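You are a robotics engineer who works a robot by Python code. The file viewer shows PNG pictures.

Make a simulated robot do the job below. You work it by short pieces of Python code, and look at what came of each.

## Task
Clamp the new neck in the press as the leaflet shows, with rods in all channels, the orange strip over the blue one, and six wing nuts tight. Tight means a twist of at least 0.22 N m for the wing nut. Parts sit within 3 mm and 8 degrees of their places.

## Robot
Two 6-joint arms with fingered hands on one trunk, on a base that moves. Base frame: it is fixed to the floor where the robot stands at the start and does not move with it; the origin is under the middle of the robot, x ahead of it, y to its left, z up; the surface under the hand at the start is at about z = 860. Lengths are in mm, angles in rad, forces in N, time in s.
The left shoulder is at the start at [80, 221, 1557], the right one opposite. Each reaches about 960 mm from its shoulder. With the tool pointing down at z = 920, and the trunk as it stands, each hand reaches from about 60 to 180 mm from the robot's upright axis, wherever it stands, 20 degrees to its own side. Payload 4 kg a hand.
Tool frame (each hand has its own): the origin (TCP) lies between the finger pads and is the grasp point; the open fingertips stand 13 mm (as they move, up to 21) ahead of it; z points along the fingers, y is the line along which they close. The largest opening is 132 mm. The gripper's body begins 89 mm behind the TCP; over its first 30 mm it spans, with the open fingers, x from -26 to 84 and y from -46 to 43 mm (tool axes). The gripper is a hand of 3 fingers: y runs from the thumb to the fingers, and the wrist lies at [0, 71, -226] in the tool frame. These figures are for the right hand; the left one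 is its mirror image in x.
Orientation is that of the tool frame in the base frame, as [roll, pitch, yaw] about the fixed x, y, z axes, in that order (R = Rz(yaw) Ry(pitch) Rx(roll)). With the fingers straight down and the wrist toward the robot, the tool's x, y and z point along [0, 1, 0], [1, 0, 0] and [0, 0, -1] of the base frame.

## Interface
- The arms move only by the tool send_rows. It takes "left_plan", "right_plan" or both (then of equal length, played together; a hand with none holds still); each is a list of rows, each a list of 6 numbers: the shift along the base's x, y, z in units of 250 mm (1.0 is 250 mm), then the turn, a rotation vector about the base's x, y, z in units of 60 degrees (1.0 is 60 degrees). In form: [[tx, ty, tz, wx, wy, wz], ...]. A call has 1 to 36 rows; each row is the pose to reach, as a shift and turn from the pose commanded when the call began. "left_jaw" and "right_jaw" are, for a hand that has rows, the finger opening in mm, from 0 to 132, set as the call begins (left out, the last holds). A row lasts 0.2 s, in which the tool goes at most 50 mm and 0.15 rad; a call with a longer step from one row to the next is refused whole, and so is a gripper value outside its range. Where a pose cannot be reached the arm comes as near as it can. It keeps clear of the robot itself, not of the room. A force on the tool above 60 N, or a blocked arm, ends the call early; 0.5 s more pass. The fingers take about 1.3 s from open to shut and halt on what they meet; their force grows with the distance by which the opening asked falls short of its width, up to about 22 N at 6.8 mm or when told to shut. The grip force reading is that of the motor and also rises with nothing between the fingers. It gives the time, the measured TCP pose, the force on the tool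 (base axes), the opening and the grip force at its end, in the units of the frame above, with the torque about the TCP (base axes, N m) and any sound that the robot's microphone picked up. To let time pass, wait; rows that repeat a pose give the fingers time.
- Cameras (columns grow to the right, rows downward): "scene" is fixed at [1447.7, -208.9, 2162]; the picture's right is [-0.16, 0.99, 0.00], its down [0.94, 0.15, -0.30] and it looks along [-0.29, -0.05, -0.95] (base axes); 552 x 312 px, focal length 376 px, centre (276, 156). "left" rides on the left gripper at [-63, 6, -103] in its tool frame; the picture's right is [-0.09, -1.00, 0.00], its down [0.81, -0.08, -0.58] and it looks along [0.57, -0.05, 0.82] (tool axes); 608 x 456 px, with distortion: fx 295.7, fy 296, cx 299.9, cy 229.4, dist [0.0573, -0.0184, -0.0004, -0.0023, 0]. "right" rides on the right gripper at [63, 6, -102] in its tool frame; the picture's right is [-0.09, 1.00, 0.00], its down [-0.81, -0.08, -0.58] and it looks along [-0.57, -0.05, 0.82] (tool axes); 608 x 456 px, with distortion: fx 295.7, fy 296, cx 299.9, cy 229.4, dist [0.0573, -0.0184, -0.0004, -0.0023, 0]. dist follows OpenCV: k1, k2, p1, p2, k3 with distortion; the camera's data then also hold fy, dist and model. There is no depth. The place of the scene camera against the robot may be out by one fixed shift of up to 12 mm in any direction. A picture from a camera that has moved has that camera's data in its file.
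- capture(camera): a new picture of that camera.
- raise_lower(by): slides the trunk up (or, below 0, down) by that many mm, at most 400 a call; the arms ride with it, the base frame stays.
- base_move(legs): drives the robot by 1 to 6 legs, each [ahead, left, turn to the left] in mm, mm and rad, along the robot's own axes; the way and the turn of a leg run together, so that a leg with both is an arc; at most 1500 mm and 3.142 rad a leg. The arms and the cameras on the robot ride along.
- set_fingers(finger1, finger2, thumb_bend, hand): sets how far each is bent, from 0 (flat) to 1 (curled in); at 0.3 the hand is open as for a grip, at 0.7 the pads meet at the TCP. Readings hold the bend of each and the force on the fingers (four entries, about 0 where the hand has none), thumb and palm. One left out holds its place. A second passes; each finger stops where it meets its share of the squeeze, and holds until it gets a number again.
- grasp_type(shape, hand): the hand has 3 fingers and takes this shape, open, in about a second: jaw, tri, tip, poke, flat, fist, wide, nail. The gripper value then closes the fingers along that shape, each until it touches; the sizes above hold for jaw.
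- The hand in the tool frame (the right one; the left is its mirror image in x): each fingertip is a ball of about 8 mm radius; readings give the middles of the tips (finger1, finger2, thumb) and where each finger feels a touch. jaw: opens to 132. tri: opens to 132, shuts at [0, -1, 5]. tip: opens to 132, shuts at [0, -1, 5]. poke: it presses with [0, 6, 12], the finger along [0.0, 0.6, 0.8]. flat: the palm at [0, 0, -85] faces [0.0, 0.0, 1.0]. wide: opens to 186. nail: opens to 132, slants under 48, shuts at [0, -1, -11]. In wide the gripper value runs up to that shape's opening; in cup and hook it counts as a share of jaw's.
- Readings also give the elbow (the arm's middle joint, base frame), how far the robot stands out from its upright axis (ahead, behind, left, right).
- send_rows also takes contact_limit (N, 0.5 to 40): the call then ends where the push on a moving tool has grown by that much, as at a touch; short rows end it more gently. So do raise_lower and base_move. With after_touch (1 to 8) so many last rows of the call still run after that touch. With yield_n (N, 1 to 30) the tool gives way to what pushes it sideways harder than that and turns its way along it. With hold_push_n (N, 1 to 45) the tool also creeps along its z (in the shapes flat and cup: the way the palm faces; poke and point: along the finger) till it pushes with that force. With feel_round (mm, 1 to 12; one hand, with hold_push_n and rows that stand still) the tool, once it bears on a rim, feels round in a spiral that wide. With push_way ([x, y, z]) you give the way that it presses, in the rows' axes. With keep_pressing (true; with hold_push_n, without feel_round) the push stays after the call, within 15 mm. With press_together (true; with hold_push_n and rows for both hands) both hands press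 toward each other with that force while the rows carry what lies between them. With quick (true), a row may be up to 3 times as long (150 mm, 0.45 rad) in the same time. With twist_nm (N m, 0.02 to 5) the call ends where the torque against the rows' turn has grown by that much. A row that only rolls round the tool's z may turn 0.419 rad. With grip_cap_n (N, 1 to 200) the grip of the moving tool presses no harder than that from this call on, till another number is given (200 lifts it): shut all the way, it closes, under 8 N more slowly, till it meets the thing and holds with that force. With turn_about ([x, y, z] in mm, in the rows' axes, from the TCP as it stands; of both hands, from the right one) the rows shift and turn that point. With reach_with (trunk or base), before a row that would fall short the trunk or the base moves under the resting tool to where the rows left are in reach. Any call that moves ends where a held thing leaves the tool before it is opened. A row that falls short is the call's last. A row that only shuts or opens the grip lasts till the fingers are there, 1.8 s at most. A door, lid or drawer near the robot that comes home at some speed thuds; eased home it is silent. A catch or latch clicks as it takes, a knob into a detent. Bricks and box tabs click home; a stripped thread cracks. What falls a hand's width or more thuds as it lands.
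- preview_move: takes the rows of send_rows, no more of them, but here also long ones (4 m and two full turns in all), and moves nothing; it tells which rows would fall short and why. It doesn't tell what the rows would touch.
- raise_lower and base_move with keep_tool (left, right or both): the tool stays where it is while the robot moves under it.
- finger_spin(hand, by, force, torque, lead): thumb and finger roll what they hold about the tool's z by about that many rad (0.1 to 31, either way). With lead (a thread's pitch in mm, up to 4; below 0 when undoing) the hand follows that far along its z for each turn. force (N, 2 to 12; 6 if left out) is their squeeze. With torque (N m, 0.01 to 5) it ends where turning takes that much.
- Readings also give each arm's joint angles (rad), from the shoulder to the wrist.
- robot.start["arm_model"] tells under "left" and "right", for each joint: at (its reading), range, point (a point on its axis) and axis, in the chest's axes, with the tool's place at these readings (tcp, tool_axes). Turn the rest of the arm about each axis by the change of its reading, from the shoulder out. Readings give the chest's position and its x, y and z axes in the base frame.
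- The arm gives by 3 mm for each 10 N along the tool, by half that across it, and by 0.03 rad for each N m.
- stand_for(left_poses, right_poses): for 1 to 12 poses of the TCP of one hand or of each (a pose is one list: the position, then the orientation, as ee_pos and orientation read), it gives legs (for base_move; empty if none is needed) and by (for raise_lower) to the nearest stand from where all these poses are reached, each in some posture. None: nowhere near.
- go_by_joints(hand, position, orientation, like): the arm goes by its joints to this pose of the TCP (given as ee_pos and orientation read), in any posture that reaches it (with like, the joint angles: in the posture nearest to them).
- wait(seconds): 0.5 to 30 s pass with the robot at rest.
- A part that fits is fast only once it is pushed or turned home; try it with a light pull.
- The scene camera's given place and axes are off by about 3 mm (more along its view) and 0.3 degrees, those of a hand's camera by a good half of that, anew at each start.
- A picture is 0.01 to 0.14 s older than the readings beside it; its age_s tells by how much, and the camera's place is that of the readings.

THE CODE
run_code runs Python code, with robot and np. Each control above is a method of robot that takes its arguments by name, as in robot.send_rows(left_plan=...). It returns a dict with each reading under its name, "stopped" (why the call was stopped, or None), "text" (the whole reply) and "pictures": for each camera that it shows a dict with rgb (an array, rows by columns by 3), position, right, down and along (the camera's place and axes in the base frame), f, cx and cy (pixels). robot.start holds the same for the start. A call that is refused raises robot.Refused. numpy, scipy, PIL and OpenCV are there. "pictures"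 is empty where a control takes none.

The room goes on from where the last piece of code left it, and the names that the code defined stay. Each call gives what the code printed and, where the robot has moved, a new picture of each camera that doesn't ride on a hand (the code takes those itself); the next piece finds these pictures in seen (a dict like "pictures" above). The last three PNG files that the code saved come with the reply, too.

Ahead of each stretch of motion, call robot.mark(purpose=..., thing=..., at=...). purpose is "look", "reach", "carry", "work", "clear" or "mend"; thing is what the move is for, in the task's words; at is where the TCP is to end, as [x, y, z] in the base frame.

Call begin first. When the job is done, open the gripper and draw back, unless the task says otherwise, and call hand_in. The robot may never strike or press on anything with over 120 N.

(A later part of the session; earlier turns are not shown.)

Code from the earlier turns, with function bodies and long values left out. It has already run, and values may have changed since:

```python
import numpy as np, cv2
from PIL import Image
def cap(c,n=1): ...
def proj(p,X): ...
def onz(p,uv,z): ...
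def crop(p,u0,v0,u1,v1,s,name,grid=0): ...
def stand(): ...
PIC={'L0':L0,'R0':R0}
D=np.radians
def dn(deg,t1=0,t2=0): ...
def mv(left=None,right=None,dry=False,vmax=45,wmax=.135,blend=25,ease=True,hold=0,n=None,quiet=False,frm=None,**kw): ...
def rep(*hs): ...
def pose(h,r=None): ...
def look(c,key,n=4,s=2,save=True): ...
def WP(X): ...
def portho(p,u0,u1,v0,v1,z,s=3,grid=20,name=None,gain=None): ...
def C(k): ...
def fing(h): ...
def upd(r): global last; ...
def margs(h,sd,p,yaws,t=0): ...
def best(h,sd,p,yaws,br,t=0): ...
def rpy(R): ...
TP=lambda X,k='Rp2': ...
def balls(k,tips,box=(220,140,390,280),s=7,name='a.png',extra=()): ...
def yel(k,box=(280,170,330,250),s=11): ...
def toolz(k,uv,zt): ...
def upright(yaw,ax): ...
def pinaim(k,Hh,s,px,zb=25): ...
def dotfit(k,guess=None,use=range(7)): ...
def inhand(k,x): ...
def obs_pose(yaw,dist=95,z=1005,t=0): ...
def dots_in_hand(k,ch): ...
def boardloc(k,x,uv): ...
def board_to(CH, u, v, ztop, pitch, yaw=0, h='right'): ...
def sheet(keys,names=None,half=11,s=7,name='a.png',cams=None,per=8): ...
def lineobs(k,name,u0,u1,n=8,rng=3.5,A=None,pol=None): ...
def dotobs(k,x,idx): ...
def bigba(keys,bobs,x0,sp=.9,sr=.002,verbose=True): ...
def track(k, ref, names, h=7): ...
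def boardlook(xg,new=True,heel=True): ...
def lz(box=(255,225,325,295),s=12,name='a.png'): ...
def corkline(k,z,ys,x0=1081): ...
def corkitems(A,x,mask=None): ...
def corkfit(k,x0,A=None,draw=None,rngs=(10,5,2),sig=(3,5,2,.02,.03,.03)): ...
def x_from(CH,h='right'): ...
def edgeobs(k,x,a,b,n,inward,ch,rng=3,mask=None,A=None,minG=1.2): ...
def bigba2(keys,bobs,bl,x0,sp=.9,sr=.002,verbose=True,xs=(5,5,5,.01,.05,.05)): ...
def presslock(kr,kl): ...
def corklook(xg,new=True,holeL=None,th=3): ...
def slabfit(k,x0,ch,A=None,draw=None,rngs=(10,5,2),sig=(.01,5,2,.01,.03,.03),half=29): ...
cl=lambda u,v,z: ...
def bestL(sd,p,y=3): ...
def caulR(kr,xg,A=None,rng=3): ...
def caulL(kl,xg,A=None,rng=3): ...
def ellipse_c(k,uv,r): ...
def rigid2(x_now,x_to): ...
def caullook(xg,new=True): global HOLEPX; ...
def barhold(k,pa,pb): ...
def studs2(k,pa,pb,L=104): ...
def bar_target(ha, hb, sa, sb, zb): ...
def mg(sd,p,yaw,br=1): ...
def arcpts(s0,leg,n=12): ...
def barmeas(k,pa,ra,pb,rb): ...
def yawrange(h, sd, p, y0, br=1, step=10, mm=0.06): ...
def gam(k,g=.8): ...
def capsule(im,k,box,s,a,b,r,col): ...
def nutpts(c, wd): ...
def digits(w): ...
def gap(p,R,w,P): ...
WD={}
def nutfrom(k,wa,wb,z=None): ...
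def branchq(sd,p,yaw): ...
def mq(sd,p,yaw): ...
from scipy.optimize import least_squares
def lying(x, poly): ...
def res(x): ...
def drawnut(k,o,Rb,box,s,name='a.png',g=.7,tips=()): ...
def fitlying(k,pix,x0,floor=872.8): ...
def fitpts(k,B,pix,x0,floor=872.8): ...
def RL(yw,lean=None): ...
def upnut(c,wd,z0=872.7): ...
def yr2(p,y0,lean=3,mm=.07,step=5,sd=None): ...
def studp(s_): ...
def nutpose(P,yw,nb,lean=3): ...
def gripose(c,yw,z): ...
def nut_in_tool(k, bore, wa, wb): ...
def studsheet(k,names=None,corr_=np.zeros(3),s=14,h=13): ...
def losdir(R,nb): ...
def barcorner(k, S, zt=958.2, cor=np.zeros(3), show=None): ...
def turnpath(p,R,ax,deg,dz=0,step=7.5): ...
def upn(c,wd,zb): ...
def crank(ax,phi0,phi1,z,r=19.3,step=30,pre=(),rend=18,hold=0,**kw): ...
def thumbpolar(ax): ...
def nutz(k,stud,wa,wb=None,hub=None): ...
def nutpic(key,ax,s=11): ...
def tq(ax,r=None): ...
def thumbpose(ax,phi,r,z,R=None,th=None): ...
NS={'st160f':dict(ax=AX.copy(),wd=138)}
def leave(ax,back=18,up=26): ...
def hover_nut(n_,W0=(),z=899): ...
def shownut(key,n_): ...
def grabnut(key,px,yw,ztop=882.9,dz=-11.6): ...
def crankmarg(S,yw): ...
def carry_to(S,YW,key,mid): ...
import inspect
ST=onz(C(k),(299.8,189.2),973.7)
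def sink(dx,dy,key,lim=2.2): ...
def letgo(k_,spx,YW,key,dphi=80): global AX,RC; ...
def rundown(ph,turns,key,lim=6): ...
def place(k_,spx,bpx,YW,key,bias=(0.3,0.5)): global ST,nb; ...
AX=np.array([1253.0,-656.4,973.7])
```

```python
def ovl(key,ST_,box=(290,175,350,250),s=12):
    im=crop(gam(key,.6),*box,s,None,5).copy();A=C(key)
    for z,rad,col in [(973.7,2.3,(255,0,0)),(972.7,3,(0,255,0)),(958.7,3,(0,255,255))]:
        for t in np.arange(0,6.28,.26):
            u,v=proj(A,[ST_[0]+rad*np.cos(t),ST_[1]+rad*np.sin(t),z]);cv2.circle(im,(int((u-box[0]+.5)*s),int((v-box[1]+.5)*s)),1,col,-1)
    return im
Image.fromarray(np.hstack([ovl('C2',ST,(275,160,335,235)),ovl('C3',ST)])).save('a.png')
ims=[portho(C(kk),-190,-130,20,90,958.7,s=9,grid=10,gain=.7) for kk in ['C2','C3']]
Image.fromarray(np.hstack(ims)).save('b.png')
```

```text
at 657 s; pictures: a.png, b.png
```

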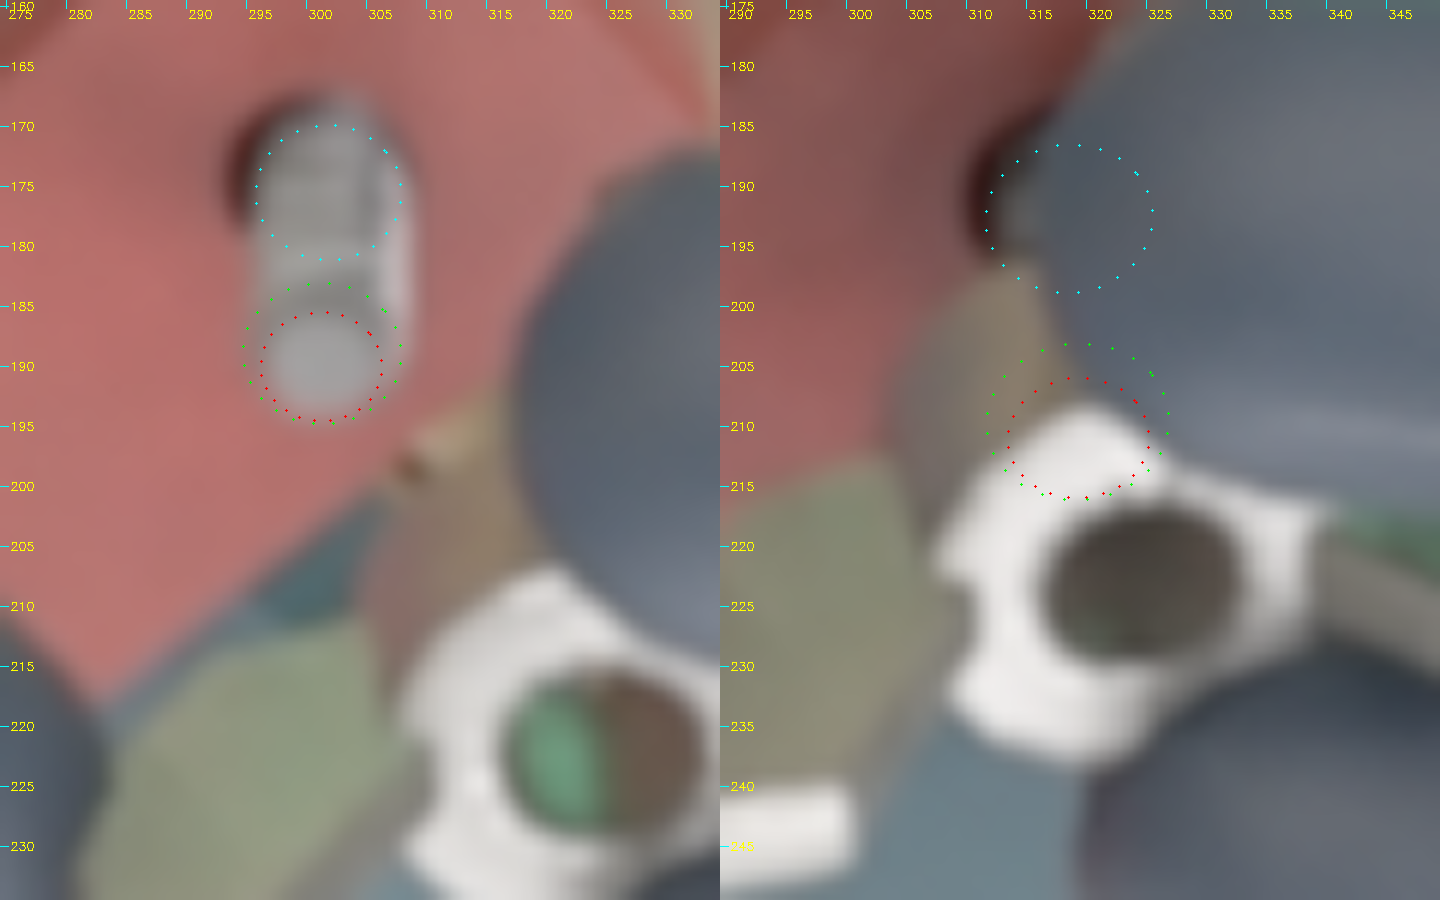

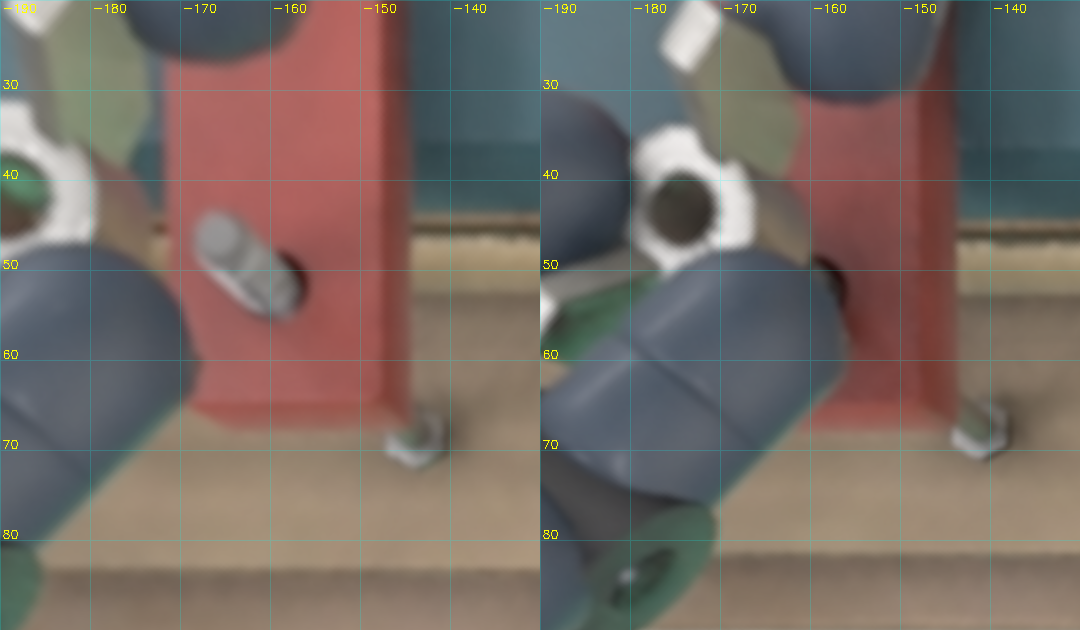

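```python
nb=toolz('C3',(320.4,210.7),-2.6);print(nb)
p,Rm=pose('right');P=p+Rm@nb;print(P-ST)
Q=lambda l:RL(325,l)@RL(325,1.5).T@Rm
W=[(P+[0,0,dz]-Q(l)@nb,Q(l)) for l,dz in[(-1,-0.4),(-3.5,-1.2),(-5,-2.6),(-5,-5)]]
mv(right=W,vmax=1.2,wmax=0.03,blend=0.3,contact_limit=2.5);fing('right')
p,Rm=pose('right');print('base',(p+Rm@nb-ST).round(2))
look('right','C4',n=8,save=False);crop(gam('C4',.8),265,150,385,255,10,'b.png',5)
```

```text
[ 0.5112141   8.10903302 -2.6       ]
[ 0.2128819  -0.40330421 -0.56882764]
  plan right n 8 minmarg 0.39 maxdq 0.03 elbowz 1218 err 0.0 q end [-0.85  0.21  1.4  -0.62 -1.59 -1.62] elbow [1501. -567. 1218.]
  >> ["right joints allow a turn about the tool's z of: [0.698, -1.222]", "stopped in row 6 (right hand): the force on the tool changed by as much as was asked; the commanded pose now lies on the row's line, as far along as the tool got"]
t 658.5 stopped stopped in row 6 (right hand): the force on the tool changed by as much as was asked; the commanded pose now lies on the row's line, as far along as the tool got | stand [1668.8   -686.9     -3.054 1577.   ]
  right [1254.1 -812.3  969.2] rd- [ 0.4 -0.4  0.6] yaw -35.04 z [ 0.052 -0.03 ] F [1.7, 0.8, -0.1] T [-0.02, 0.04, 0.02] w 12.1 g 3.8 q [-0.86  0.22  1.41 -0.64 -1.61 -1.62]
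  tips [[11.6, 14.1, -10.7], [-11.9, 14.0, -10.9], [0.1, -13.8, -11.9]] ff [3.7, 2.2, 0.0, 0.0, 1.9, 0.0] touch [[6.4, 11.2, -8.3], [-5.5, 12.4, -11.3], [0.5, -6.2, -14.9]]
base [-0.11 -0.07 -1.38]
at 659 s; pictures: scene, b.png
```

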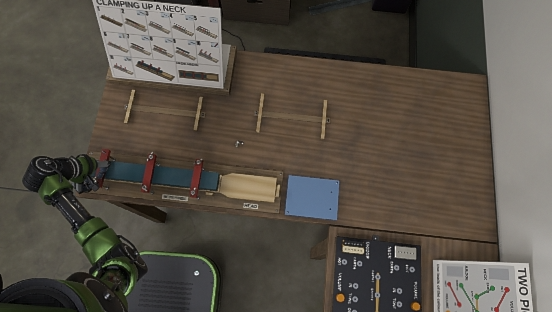

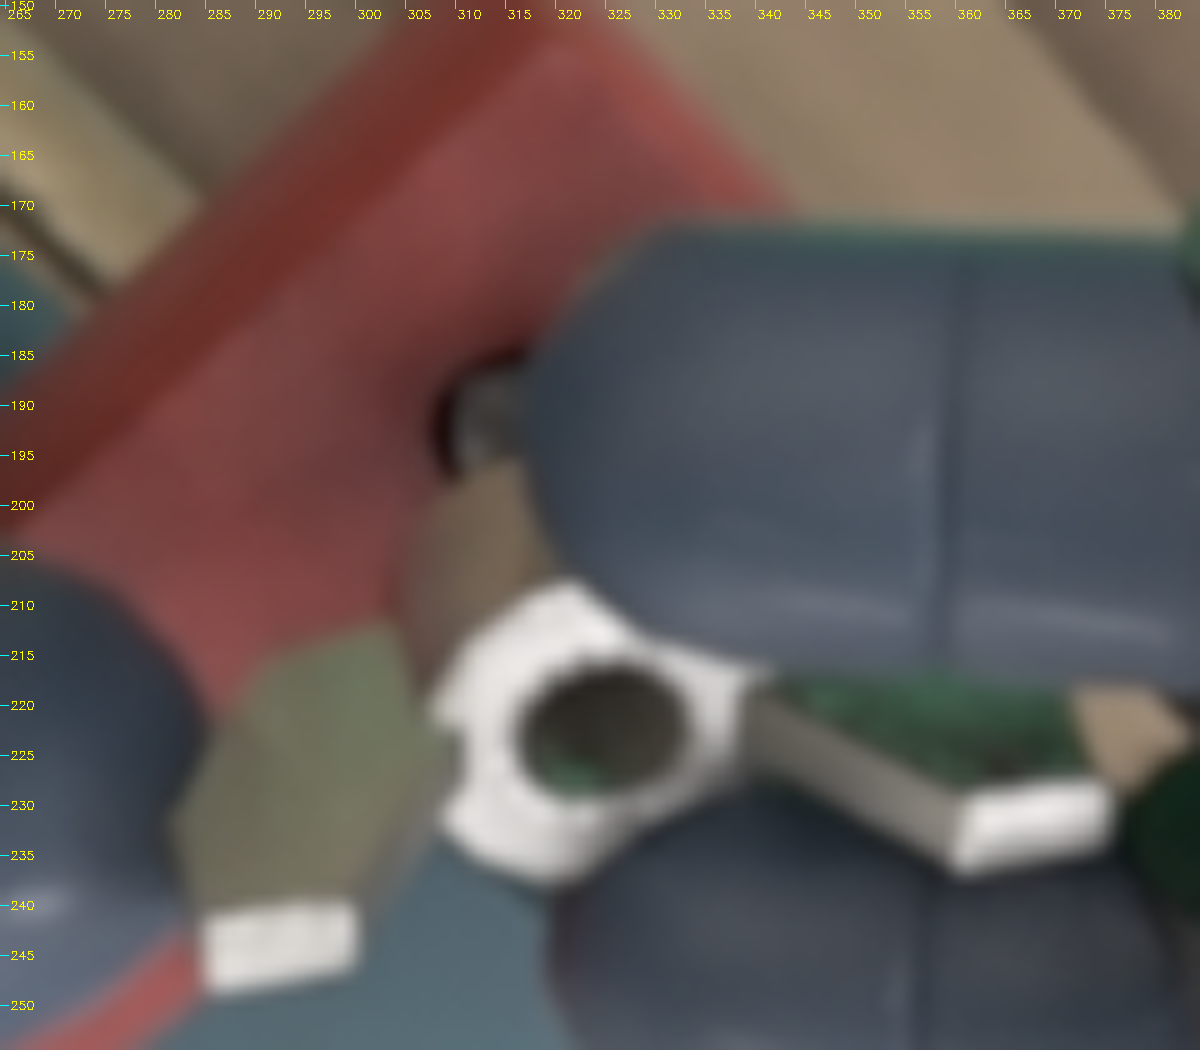

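```python
p,Rm=pose('right');P=p+Rm@nb+Rm[:,0]*1.0+Rm[:,1]*0.1
R2=RL(325,-5)
W=[(P+[0,0,-0.5]-R2@nb,R2),(np.r_[P[:2],961.3]-R2@nb,R2)]
mv(right=W,vmax=1.3,wmax=0.02,blend=0.3,contact_limit=2.5,quiet=True);rep('right');fing('right')
p,Rm=pose('right');print('base',(p+Rm@nb-ST).round(2))
look('right','C5',n=8,save=False);crop(gam('C5',.8),265,150,385,255,10,'b.png',5)
```

```text
>> ["right joints allow a turn about the tool's z of: [0.873, -1.222]", "stopped in row 12 (right hand): the force on the tool changed by as much as was asked; the commanded pose now lies on the row's line, as far along as the tool got"]
t 661.6 stopped stopped in row 12 (right hand): the force on the tool changed by as much as was asked; the commanded pose now lies on the row's line, as far along as the tool got | stand [1668.7   -686.7     -3.054 1577.   ]
  right [1254.9 -812.1  959.7] rd- [0.8 0.4 0.3] yaw -34.91 z [ 0.067 -0.05 ] F [0.9, -0.9, 0.3] T [-0.01, 0.0, 0.0] w 11.6 g 0.5 q [-0.84  0.21  1.39 -0.61 -1.58 -1.61]
  tips [[11.4, 13.9, -10.6], [-11.8, 14.8, -9.3], [0.7, -15.1, -12.6]] ff [2.2, 1.9, 0.1, 0.0, 1.1, 0.0] touch [[6.2, 12.3, -10.5], [-6.1, 12.4, -10.3], [-0.1, -8.2, -14.9]]
base [  0.65   0.21 -10.71]
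at 662 s; pictures: scene, b.png
```

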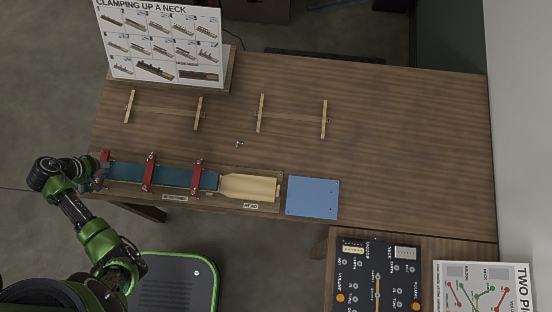

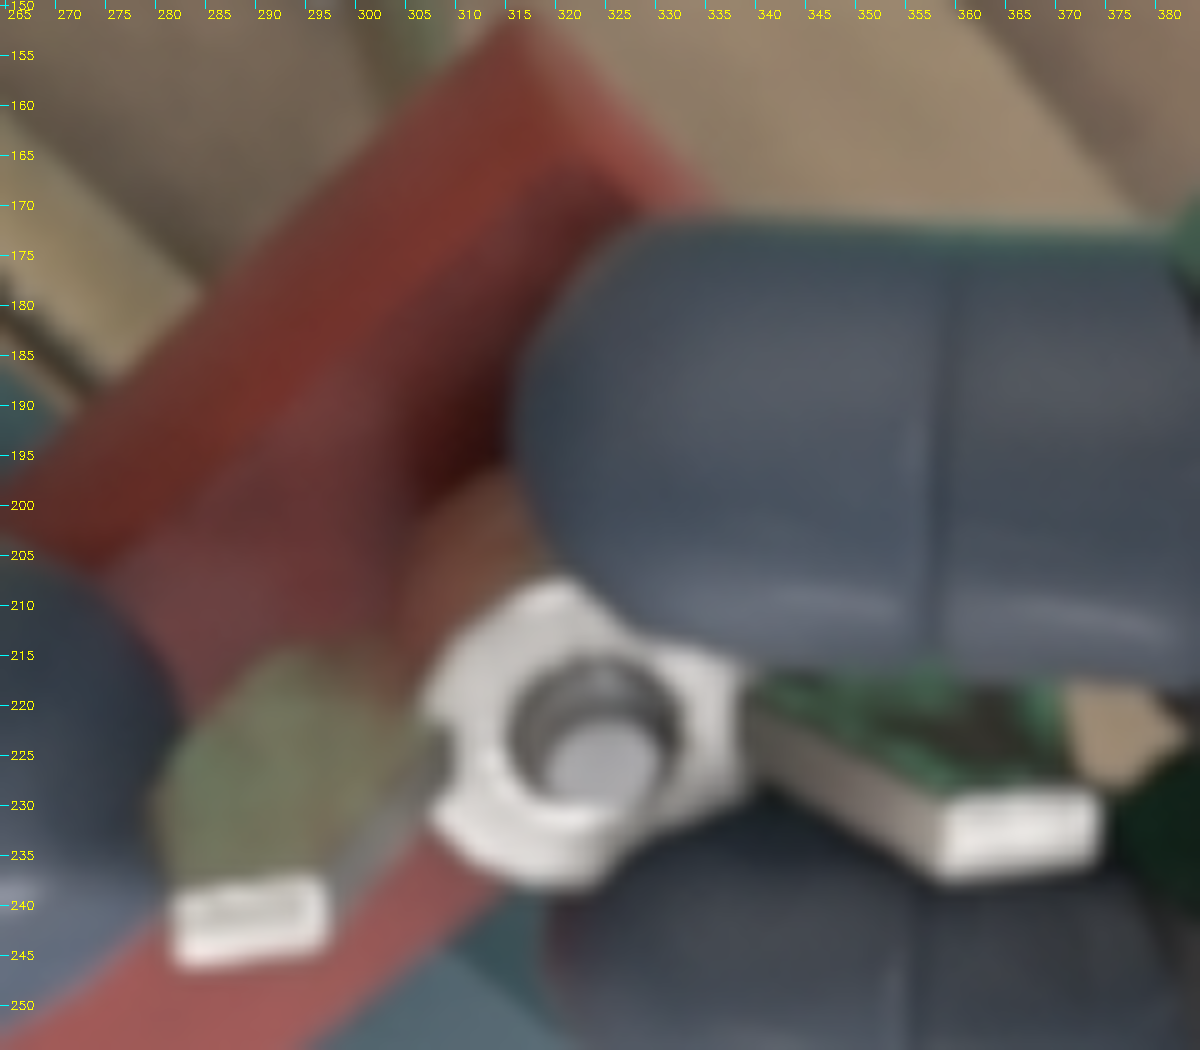

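```python
letgo('C5',(324.7,226.5),325,'C6')
```

```text
[1261.54 -816.42  973.7 ] [1260.98 -816.39  973.7 ]
  >> ["right joints allow a turn about the tool's z of: [0.698, -1.222]"]
  >> ["right joints allow a turn about the tool's z of: [0.524, -1.396]"]
t 665.2 stopped None | stand [1668.5   -686.6     -3.054 1577.   ]
  right [1294.  -860.8  996.4] rd- [-0.3  0.2  0.9] yaw -34.97 z [ 0.003 -0.   ] F [0.5, -0.6, 0.3] T [-0.01, 0.0, -0.02] w 89.7 g 0.0 q [-1.01  0.27  1.4  -0.7  -1.74 -1.53]
  tips [[12.0, 54.4, 4.6], [-12.7, 53.3, 5.3], [-0.3, -53.6, 4.8]] ff [0.0, 0.1, 0.1, 0.0, 0.0, 0.0] touch None
[176.9921153  157.16995663]
at 665 s; pictures: scene, b.png
```

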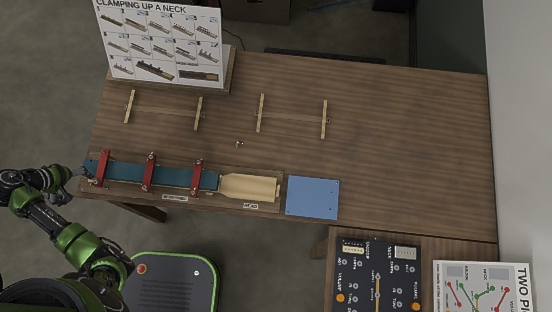

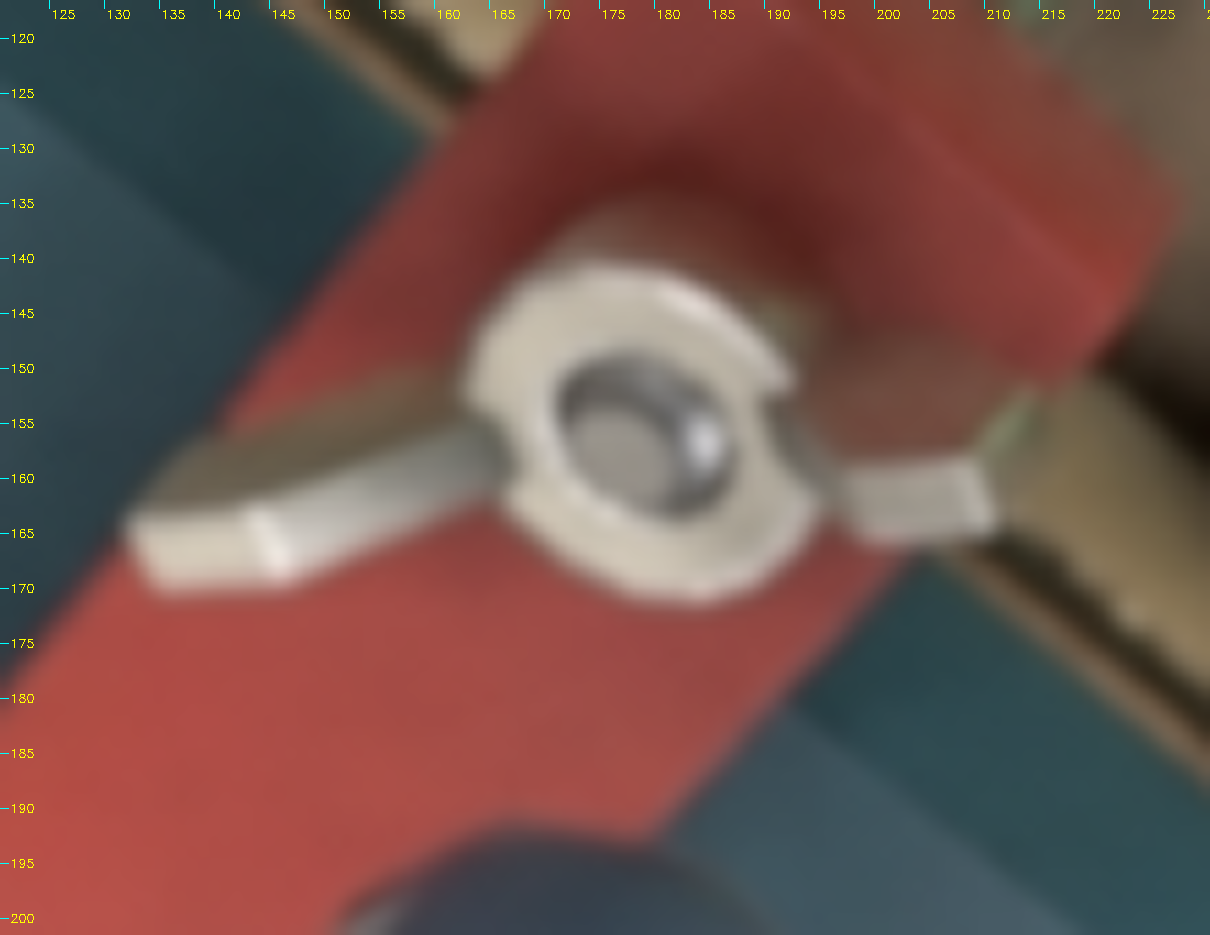

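```python
ax,bz,wd=nutz('C6',(176.5,158.3),(139.5,166.7),(203.5,162.2),(179,156))
print(thumbpolar(ax),AX)
AX=(ax+AX)/2
rundown(225,3.4,'C7')
```

```text
C6 axis [1260.95 -816.6   973.7 ] base z 962.09 dir 144.5 [-0.  -0.4 -0.4 -0.3 -0.5  0.1]
(np.float64(231.1), np.float64(17.6), np.float64(991.5)) [1261.54054896 -816.42329648  973.7       ]
t 680.7 stopped None | stand [1668.2   -686.5     -3.055 1577.   ]
  right [1307.8 -831.7  980. ] rd- [-0.5  0.2  0.6] yaw -34.79 z [0.002 0.001] F [-2.8, 1.3, -1.0] T [-0.03, 0.03, 0.05] w 88.2 g 0.1 q [-1.01  0.18  1.48 -0.7  -1.72 -1.52]
  tips [[12.0, 54.4, 4.6], [-12.7, 53.3, 5.3], [-0.8, -54.4, 3.3]] ff [0.0, 0.0, 0.0, 0.1, 2.4, 0.0] touch [None, None, [-1.0, -48.0, 2.8]]
(np.float64(84.5), np.float64(15.3), np.float64(976.6)) 0.068
[199.66858229 237.39537666]
at 681 s; pictures: scene, b.png
```

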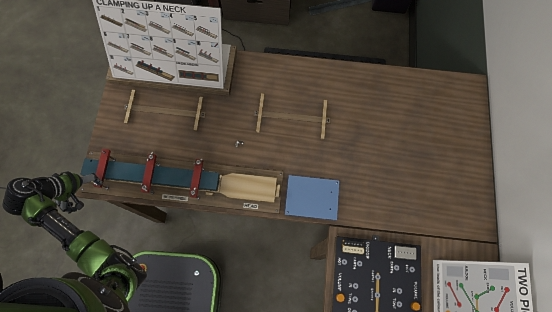

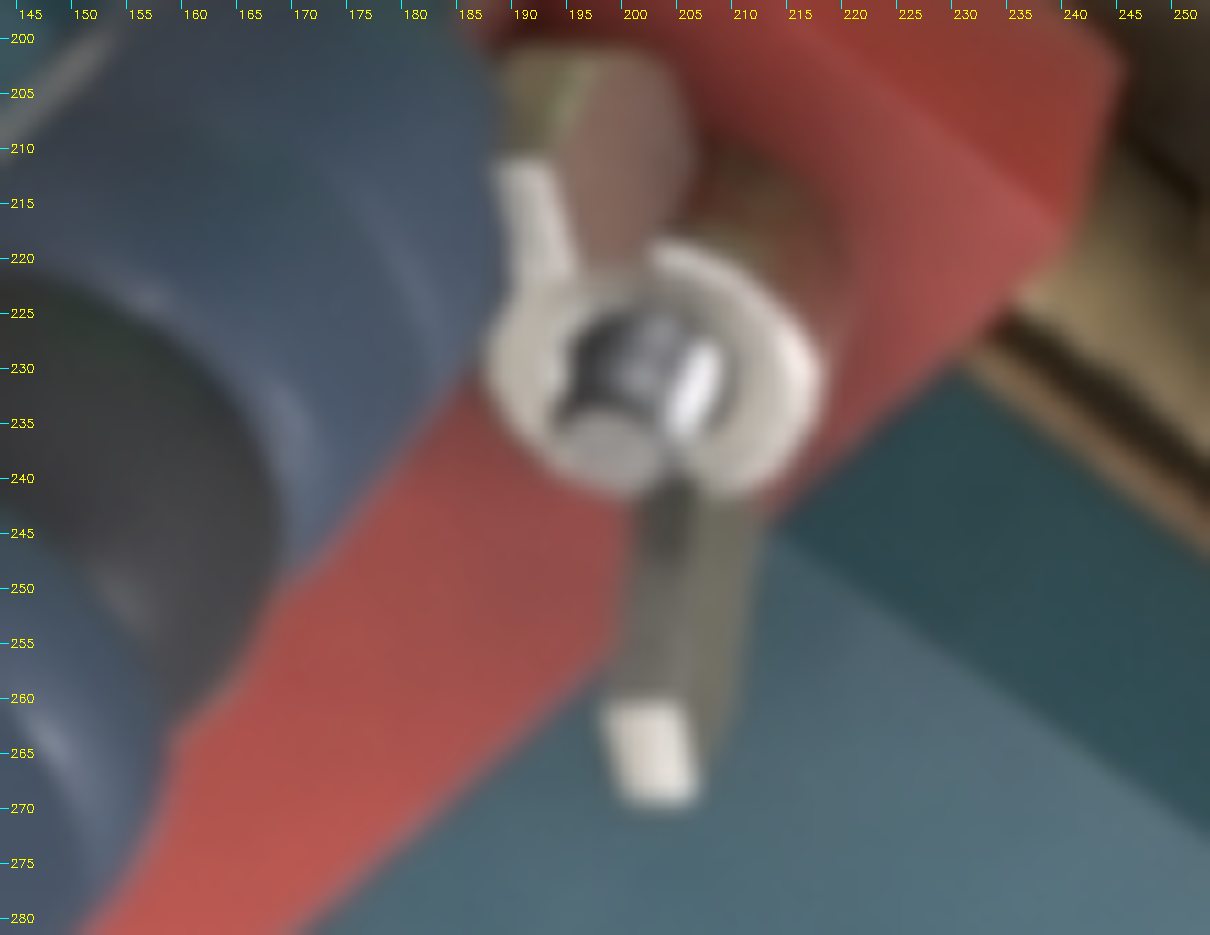

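```python
ax,bz,wd=nutz('C7',(198.5,237.7),(202.8,265),None,(202.8,230.3))
NS['st-160n']=dict(ax=np.array([1261.1,-816.5,973.7]),wd=wd%180)
ks=list(PIC.keys());print(ks[-45:])
X=np.array([1020,-394,867.]);out=[]
for kk in ks[-45:]:
    try:
        A=C(kk);uv=proj(A,X);d=np.linalg.norm(X-A['position'])
        if np.all(np.isfinite(uv)) and 15<uv[0]<593 and 15<uv[1]<441 and (X-A['position'])@A['along']>0:out.append((round(d),kk,uv.round()))
    except Exception as e:pass
print(out)
ims=[]
for d,kk,uv in sorted(out,key=lambda t:t[0])[:8]:
    u,v=map(int,uv);u=min(max(u,30),578);v=min(max(v,30),426)
    im=crop(gam(kk,.8),u-30,v-30,u+30,v+30,6,None,20).copy();cv2.putText(im,kk,(5,350),0,.7,(0,255,255),2);ims.append(im)
while len(ims)<8:ims.append(np.zeros_like(ims[0]))
Image.fromarray(np.vstack([np.hstack(ims[:4]),np.hstack(ims[4:])])).save('a.png')
```

```text
C7 axis [1260.71 -816.28  973.7 ] base z 958.93 dir 231.3 [-0.  -0.4 -0.8  0.1]
['E8', 'E9', 'E10', 'E11', 'E12', 'E13', 'E14', 'E15', 'E16', 'B1', 'B1a', 'B1b', 'B2', 'B3', 'B4', 'B5', 'B6', 'B7', 'B8', 'B9', 'A1', 'A1a', 'A1b', 'A2', 'A3', 'A4', 'A5', 'A6', 'D1', 'D1a', 'D1b', 'D2', 'D3', 'D4', 'D5', 'D6', 'C1', 'C1a', 'C1b', 'C2', 'C3', 'C4', 'C5', 'C6', 'C7']
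[(290, 'E10', array([212., 274.])), (326, 'E11', array([148., 243.])), (314, 'E12', array([149., 258.])), (315, 'E13', array([149., 259.])), (337, 'E14', array([136., 280.])), (335, 'E15', array([131., 276.])), (319, 'E16', array([137., 259.])), (372, 'B2', array([142., 285.])), (359, 'B3', array([147., 297.])), (356, 'B4', array([144., 298.])), (356, 'B5', array([144., 298.])), (357, 'B6', array([144., 298.])), (350, 'B7', array([140., 306.])), (396, 'B8', array([ 84., 281.])), (387, 'B9', array([ 76., 291.]))]
at 681 s; pictures: a.png
```

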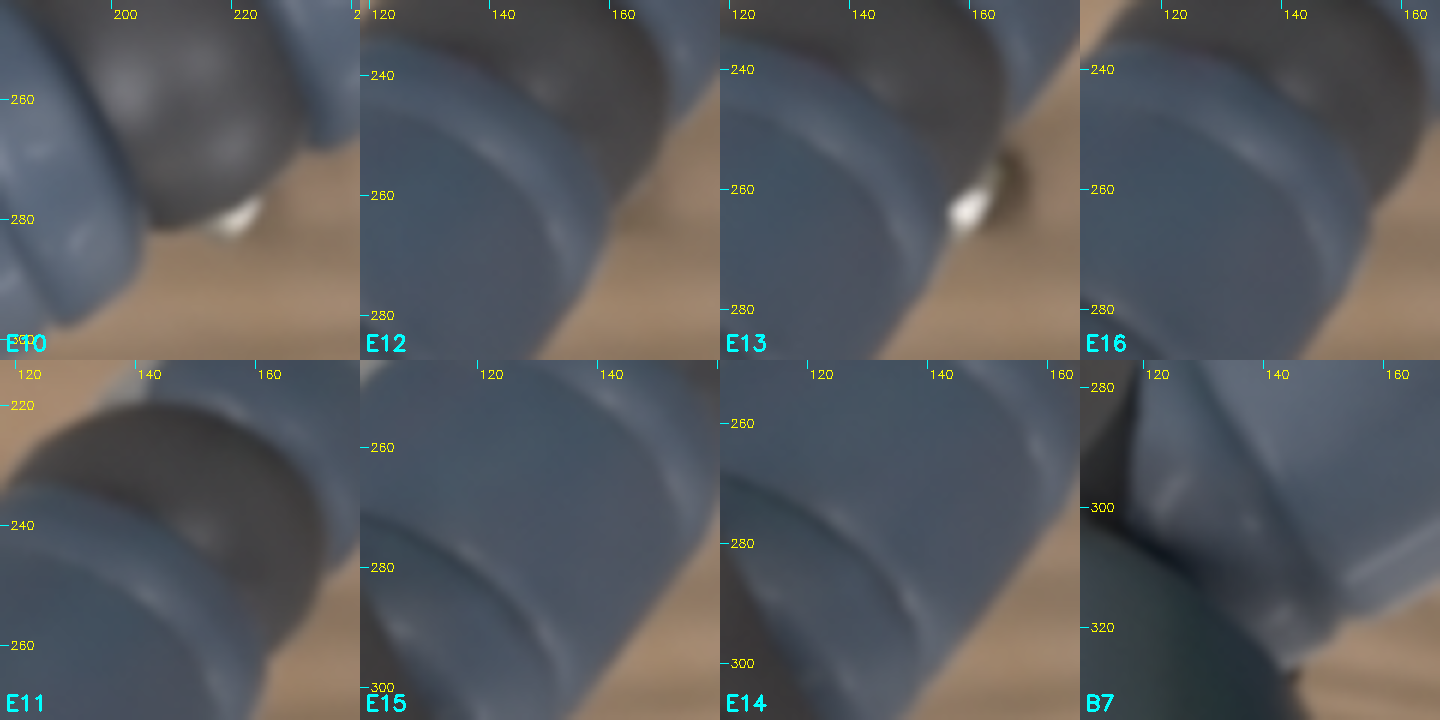

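```python
print(ks[-70:-45]);out=[]
for kk in ks[-58:-42]:
    try:
        A=C(kk);uv=proj(A,X);d=np.linalg.norm(X-A['position'])
        if np.all(np.isfinite(uv)) and 15<uv[0]<593 and 15<uv[1]<441 and (X-A['position'])@A['along']>0:out.append((round(d),kk,uv.round()))
    except Exception as e:pass
print(out)
ims=[]
for d,kk,uv in out[-7:]:
    u,v=map(int,uv);u=min(max(u,30),578);v=min(max(v,30),426)
    im=crop(gam(kk,.8),u-30,v-30,u+30,v+30,6,None,20).copy();cv2.putText(im,kk,(5,350),0,.7,(0,255,255),2);ims.append(im)
sc=np.mean([robot.capture(camera='scene')['pictures']['scene']['rgb'].astype(float) for _ in range(8)],0)
ims.append(cv2.resize(sc[134:154,229:249].astype(np.uint8),(360,360),interpolation=cv2.INTER_CUBIC))
while len(ims)<8:ims.append(np.zeros_like(ims[0]))
Image.fromarray(np.vstack([np.hstack(ims[:4]),np.hstack(ims[4:])])).save('a.png')
```

```text
['N9', 'N10', 'N11', 'N12', 'N13', 'N14', 'N15', 'N16', 'N17', 'N18', 'N19', 'F1', 'F2', 'F3', 'F4', 'F5', 'F6', 'F7', 'E1', 'E2', 'E3', 'E4', 'E5', 'E6', 'E7']
[(305, 'F7', array([150., 158.])), (290, 'E10', array([212., 274.]))]
at 681 s; pictures: a.png
```

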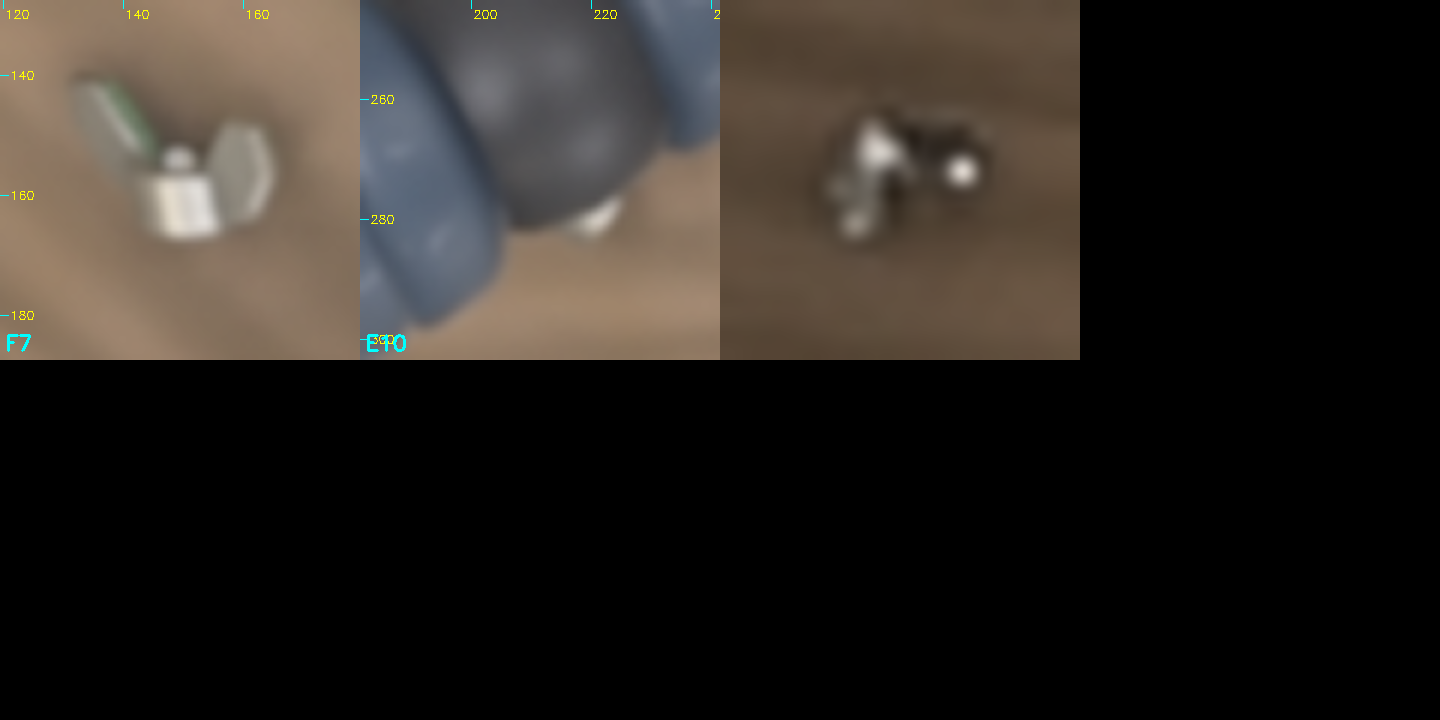

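```python
A=C('F7')
for nm,px,z in[('base top rim',(150.5,166.5),873),('hub top rim',(149,156.5),872),('wingL',(134,140.5),863),('wingR',(160,148.5),863)]:print(nm,onz(A,px,z).round(1))
print(A['position'],PIC['F7']['ee'][1][:,0])
Image.fromarray(portho(A,230,310,-200,-120,866,s=9,grid=10)).save('a.png');print(WP(X))
print(yr2([1020,-394,862],280,5),yr2([1020,-394,875],280,0))
```

```text
base top rim [1017.9 -399.   873. ]
hub top rim [1024.  -392.7  872. ]
wingL [1019.6 -375.8  863. ]
wingR [1031.8 -393.7  863. ]
[1197.39735832 -403.65149699 1115.01895881] [0.54608652 0.8377199  0.0038586 ]
[ 274.10963479 -166.88291739  867.        ]
None [280, 345]
at 681 s; pictures: a.png
```

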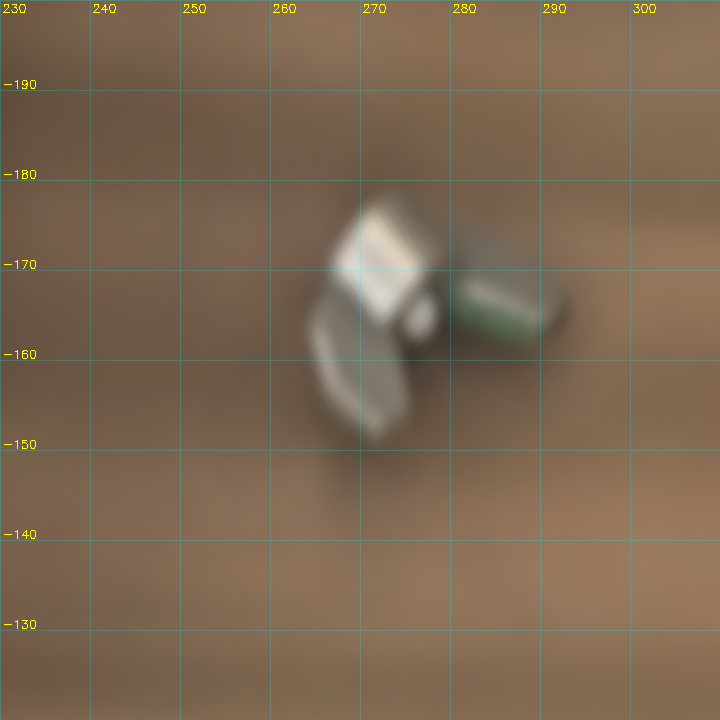

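```python
sd0=np.array(stand());print(sd0)
for dz in(0,-50,-100,-150,-200):
    sd=list(sd0+[0,0,0,dz])
    print(dz,yr2([1020,-394,860],305,5,sd=sd),yr2([1025,-430,868],305,0,sd=sd),[yr2(list(studp(s)+[0,0,3]),y,0,sd=sd) for s,y in[('st160f',300),('st160n',310),('st0f',320),('st0n',330),('st-160f',330),('st-160n',350)]])
S=seen['scene'] if 'seen' in globals() else None
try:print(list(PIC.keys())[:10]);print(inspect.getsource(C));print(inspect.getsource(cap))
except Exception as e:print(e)
look('right','tmp',save=False)
Image.fromarray(cv2.resize(sc[80:215,170:300].astype(np.uint8),None,fx=7,fy=7,interpolation=cv2.INTER_CUBIC)).save('a.png')
```

```text
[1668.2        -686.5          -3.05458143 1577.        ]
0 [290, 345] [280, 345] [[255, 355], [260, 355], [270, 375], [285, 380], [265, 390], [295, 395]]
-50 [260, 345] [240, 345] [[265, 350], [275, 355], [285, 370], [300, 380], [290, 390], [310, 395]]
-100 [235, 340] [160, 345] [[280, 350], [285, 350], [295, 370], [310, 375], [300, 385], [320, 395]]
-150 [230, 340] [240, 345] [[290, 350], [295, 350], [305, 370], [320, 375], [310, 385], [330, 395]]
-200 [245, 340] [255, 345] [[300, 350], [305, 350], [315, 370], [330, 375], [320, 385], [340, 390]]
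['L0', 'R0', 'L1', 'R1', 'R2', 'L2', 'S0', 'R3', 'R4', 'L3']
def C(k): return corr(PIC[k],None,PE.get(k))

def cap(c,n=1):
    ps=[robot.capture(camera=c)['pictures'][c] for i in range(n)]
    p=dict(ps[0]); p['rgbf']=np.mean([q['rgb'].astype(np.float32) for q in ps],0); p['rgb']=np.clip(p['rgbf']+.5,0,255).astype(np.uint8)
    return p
at 681 s; pictures: a.png
```

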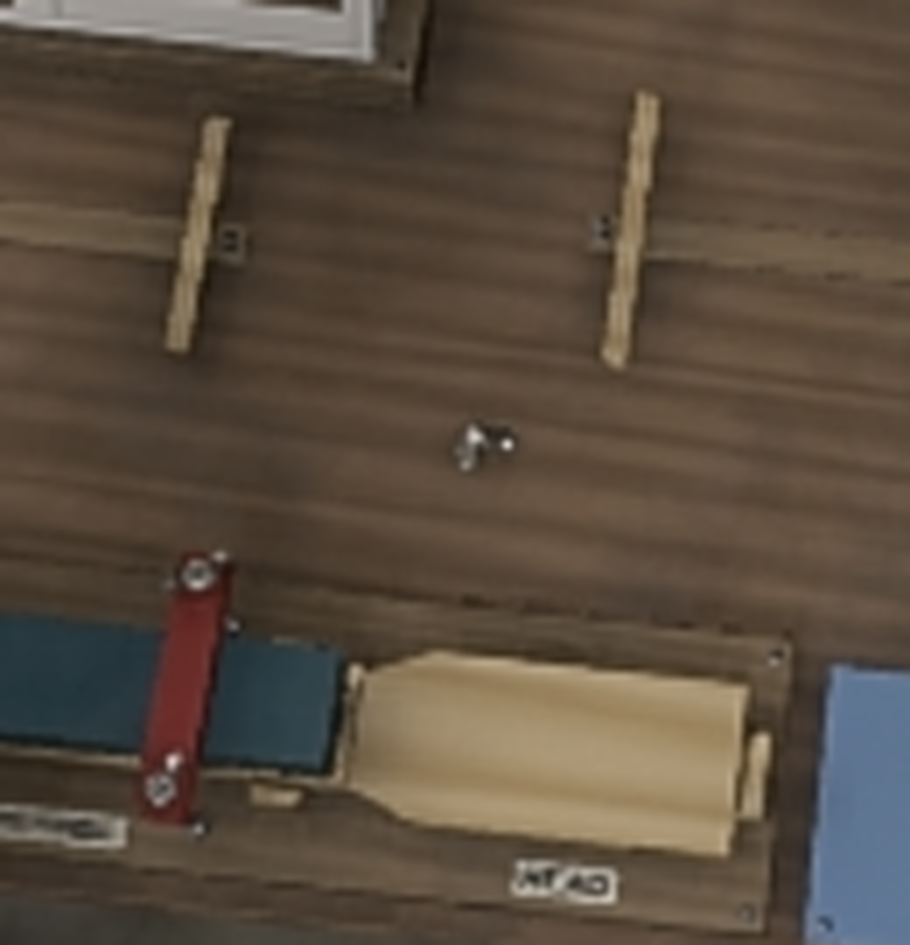

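```python
TH60=np.array([0,-38.8,4.2]);RF=dn(306)
pF=np.array([1019.5,-397,912])-RF@TH60
robot.mark(purpose='mend',thing='fallen wing nut',at=list(map(float,pF-[0,0,29])))
W=leave(AX,up=32)+[(np.array([1170,-620,1018.]),dn(314)),(pF+[20,-30,92],RF),(pF+[0,0,70],RF)]
mv(right=W,right_jaw=60,blend=25,quiet=True);rep('right')
r=upd(robot.raise_lower(by=-70));rep('right');fing('right')
look('right','G1',n=8,save=False);uv=proj(C('G1'),[1022,-392,867]);print(uv)
u,v=map(int,uv);crop(gam('G1',.8),u-55,v-45,u+55,v+45,11,'b.png',5)
```

```text
>> ["right joints allow a turn about the tool's z of: [1.571, -0.698]"]
t 684.7 stopped None | stand [1667.9   -684.8     -3.054 1576.9  ]
  right [1043.7 -428.4  986.1] rd- [-0.3 -0.6 -0.3] yaw -54.22 z [0.002 0.002] F [0.3, 1.1, 0.5] T [-0.01, 0.01, -0.02] w 59.7 g 0.1 q [ 0.06  0.28  1.36 -0.6  -1.26 -2.09]
t 686.1 stopped None | stand [1667.8   -684.8     -3.054 1507.6  ]
  right [1044.5 -428.2  916.8] rd- [ 0.3 -0.1  0.2] yaw -54.17 z [0.003 0.002] F [0.5, 0.3, 0.2] T [0.0, 0.0, -0.01] w 59.7 g 0.2 q [ 0.06  0.28  1.36 -0.6  -1.26 -2.09]
  tips [[12.5, 37.2, -2.9], [-11.8, 38.0, -3.3], [0.0, -38.7, -3.3]] ff [0.1, 0.1, 0.0, 0.0, 0.0, 0.0] touch None
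[221.02801397 163.33294293]
at 686 s; pictures: scene, b.png
```

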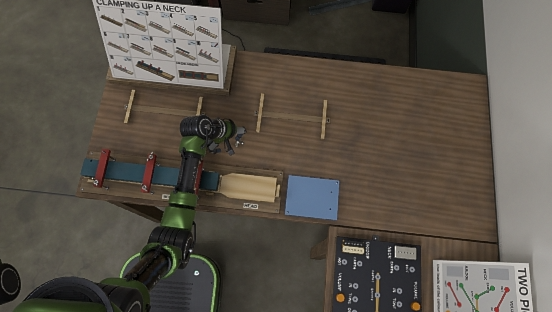

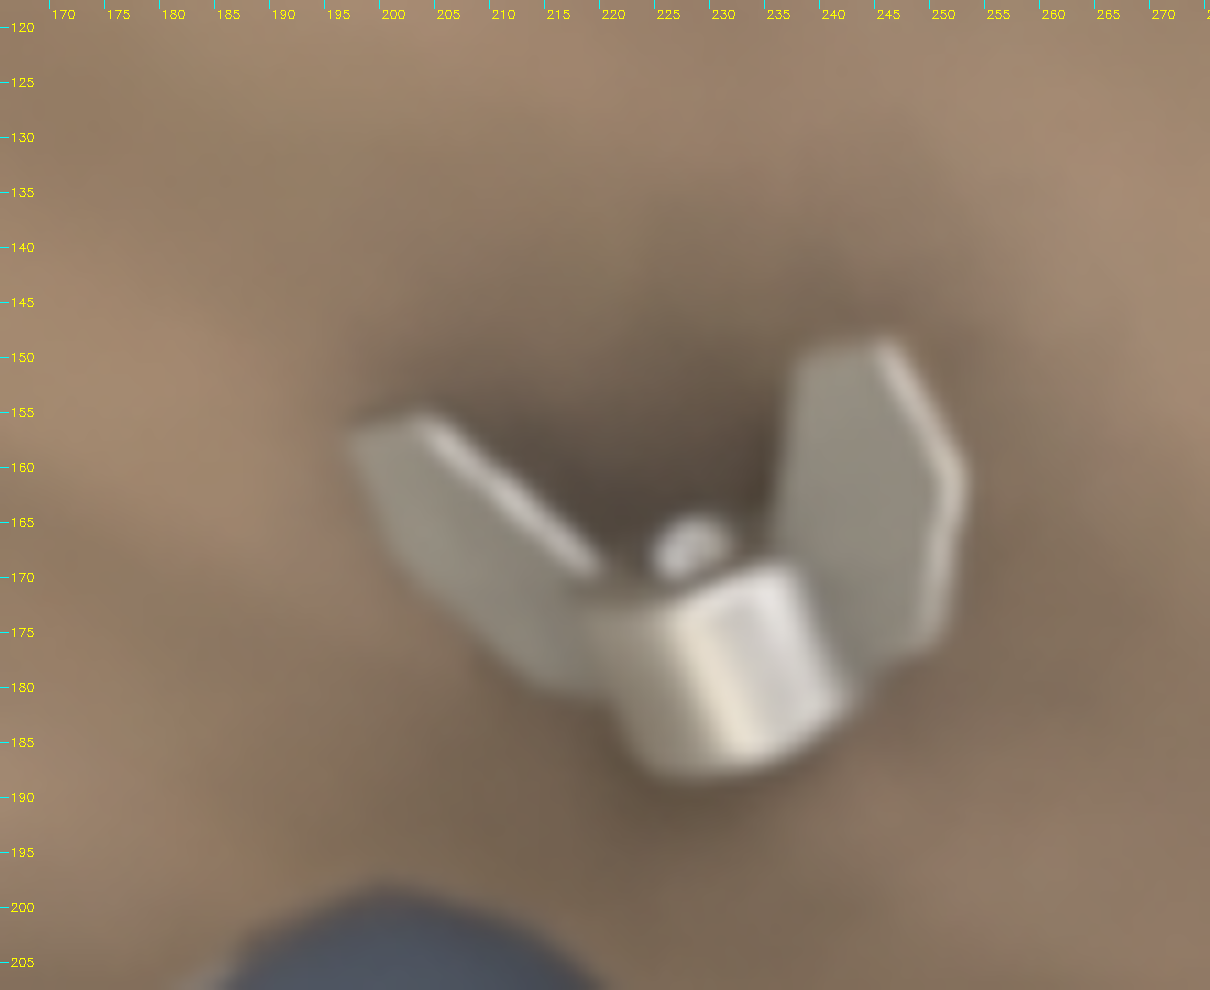

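```python
A1_,A2_=C('F7'),C('G1')
def tri2(a,b):
    s=least_squares(lambda x:np.r_[proj(A1_,x)-a,proj(A2_,x)-b],[1020,-394,866.]);return s.x.round(1),s.fun.round(1)
print('spot',tri2((149.3,154),(228.3,167.3)))
print('hub rim mid',tri2((151,166.5),(233,186.3)))
print('wingR tip',tri2((159.5,148.5),(241.5,149.5)),'wingL',tri2((134,140.5),(201,156.3)))
pix=[(197.3,157.3),(202,168.5),(214,179.8),(203.5,155.8),(245,149.2),(251.3,161.5),(249,176),(238.3,150.5)]
k='G1'
for sgn in (0,1):
    px=pix if sgn==0 else pix[4:]+pix[:4]
    o,Rb=fitlying('G1',px,[1018,-398,870,D(36),0,D(-30)],floor=861)
    if np.abs(proj(A2_,o+Rb@[0,0,4])-[232,178]).max()<10 and Rb[2,1]>0:best=(o,Rb)
drawnut('G1',*best,(180,135,270,205),12);print(best)
```

```text
spot (array([1023.1, -394.7,  869.2]), array([ 2.6,  3.7, -2.5, -1.6]))
hub rim mid (array([1014.5, -401.7,  869.8]), array([ 1.5,  3. , -1.6, -1.4]))
wingR tip (array([1037.6, -397. ,  873.7]), array([ 2.4,  3.5, -2.2, -1.5])) wingL (array([1012.3, -378.3,  852.1]), array([ 3.8,  3. , -3.2, -1. ]))
[1022.23 -402.58  881.84] [  57.9 -293.3  -28.9] 3.89
[1016.91 -402.22  868.14] [ 46.7 -20.3  -0.7] 1.31
(array([1016.91074126, -402.21802137,  868.14278582]), array([[-0.68567014, -0.24515064,  0.68538867],
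       [ 0.63953495,  0.24679414,  0.72807122],
       [-0.34763703,  0.9375467 , -0.01243697]]))
at 686 s; pictures: a.png
```

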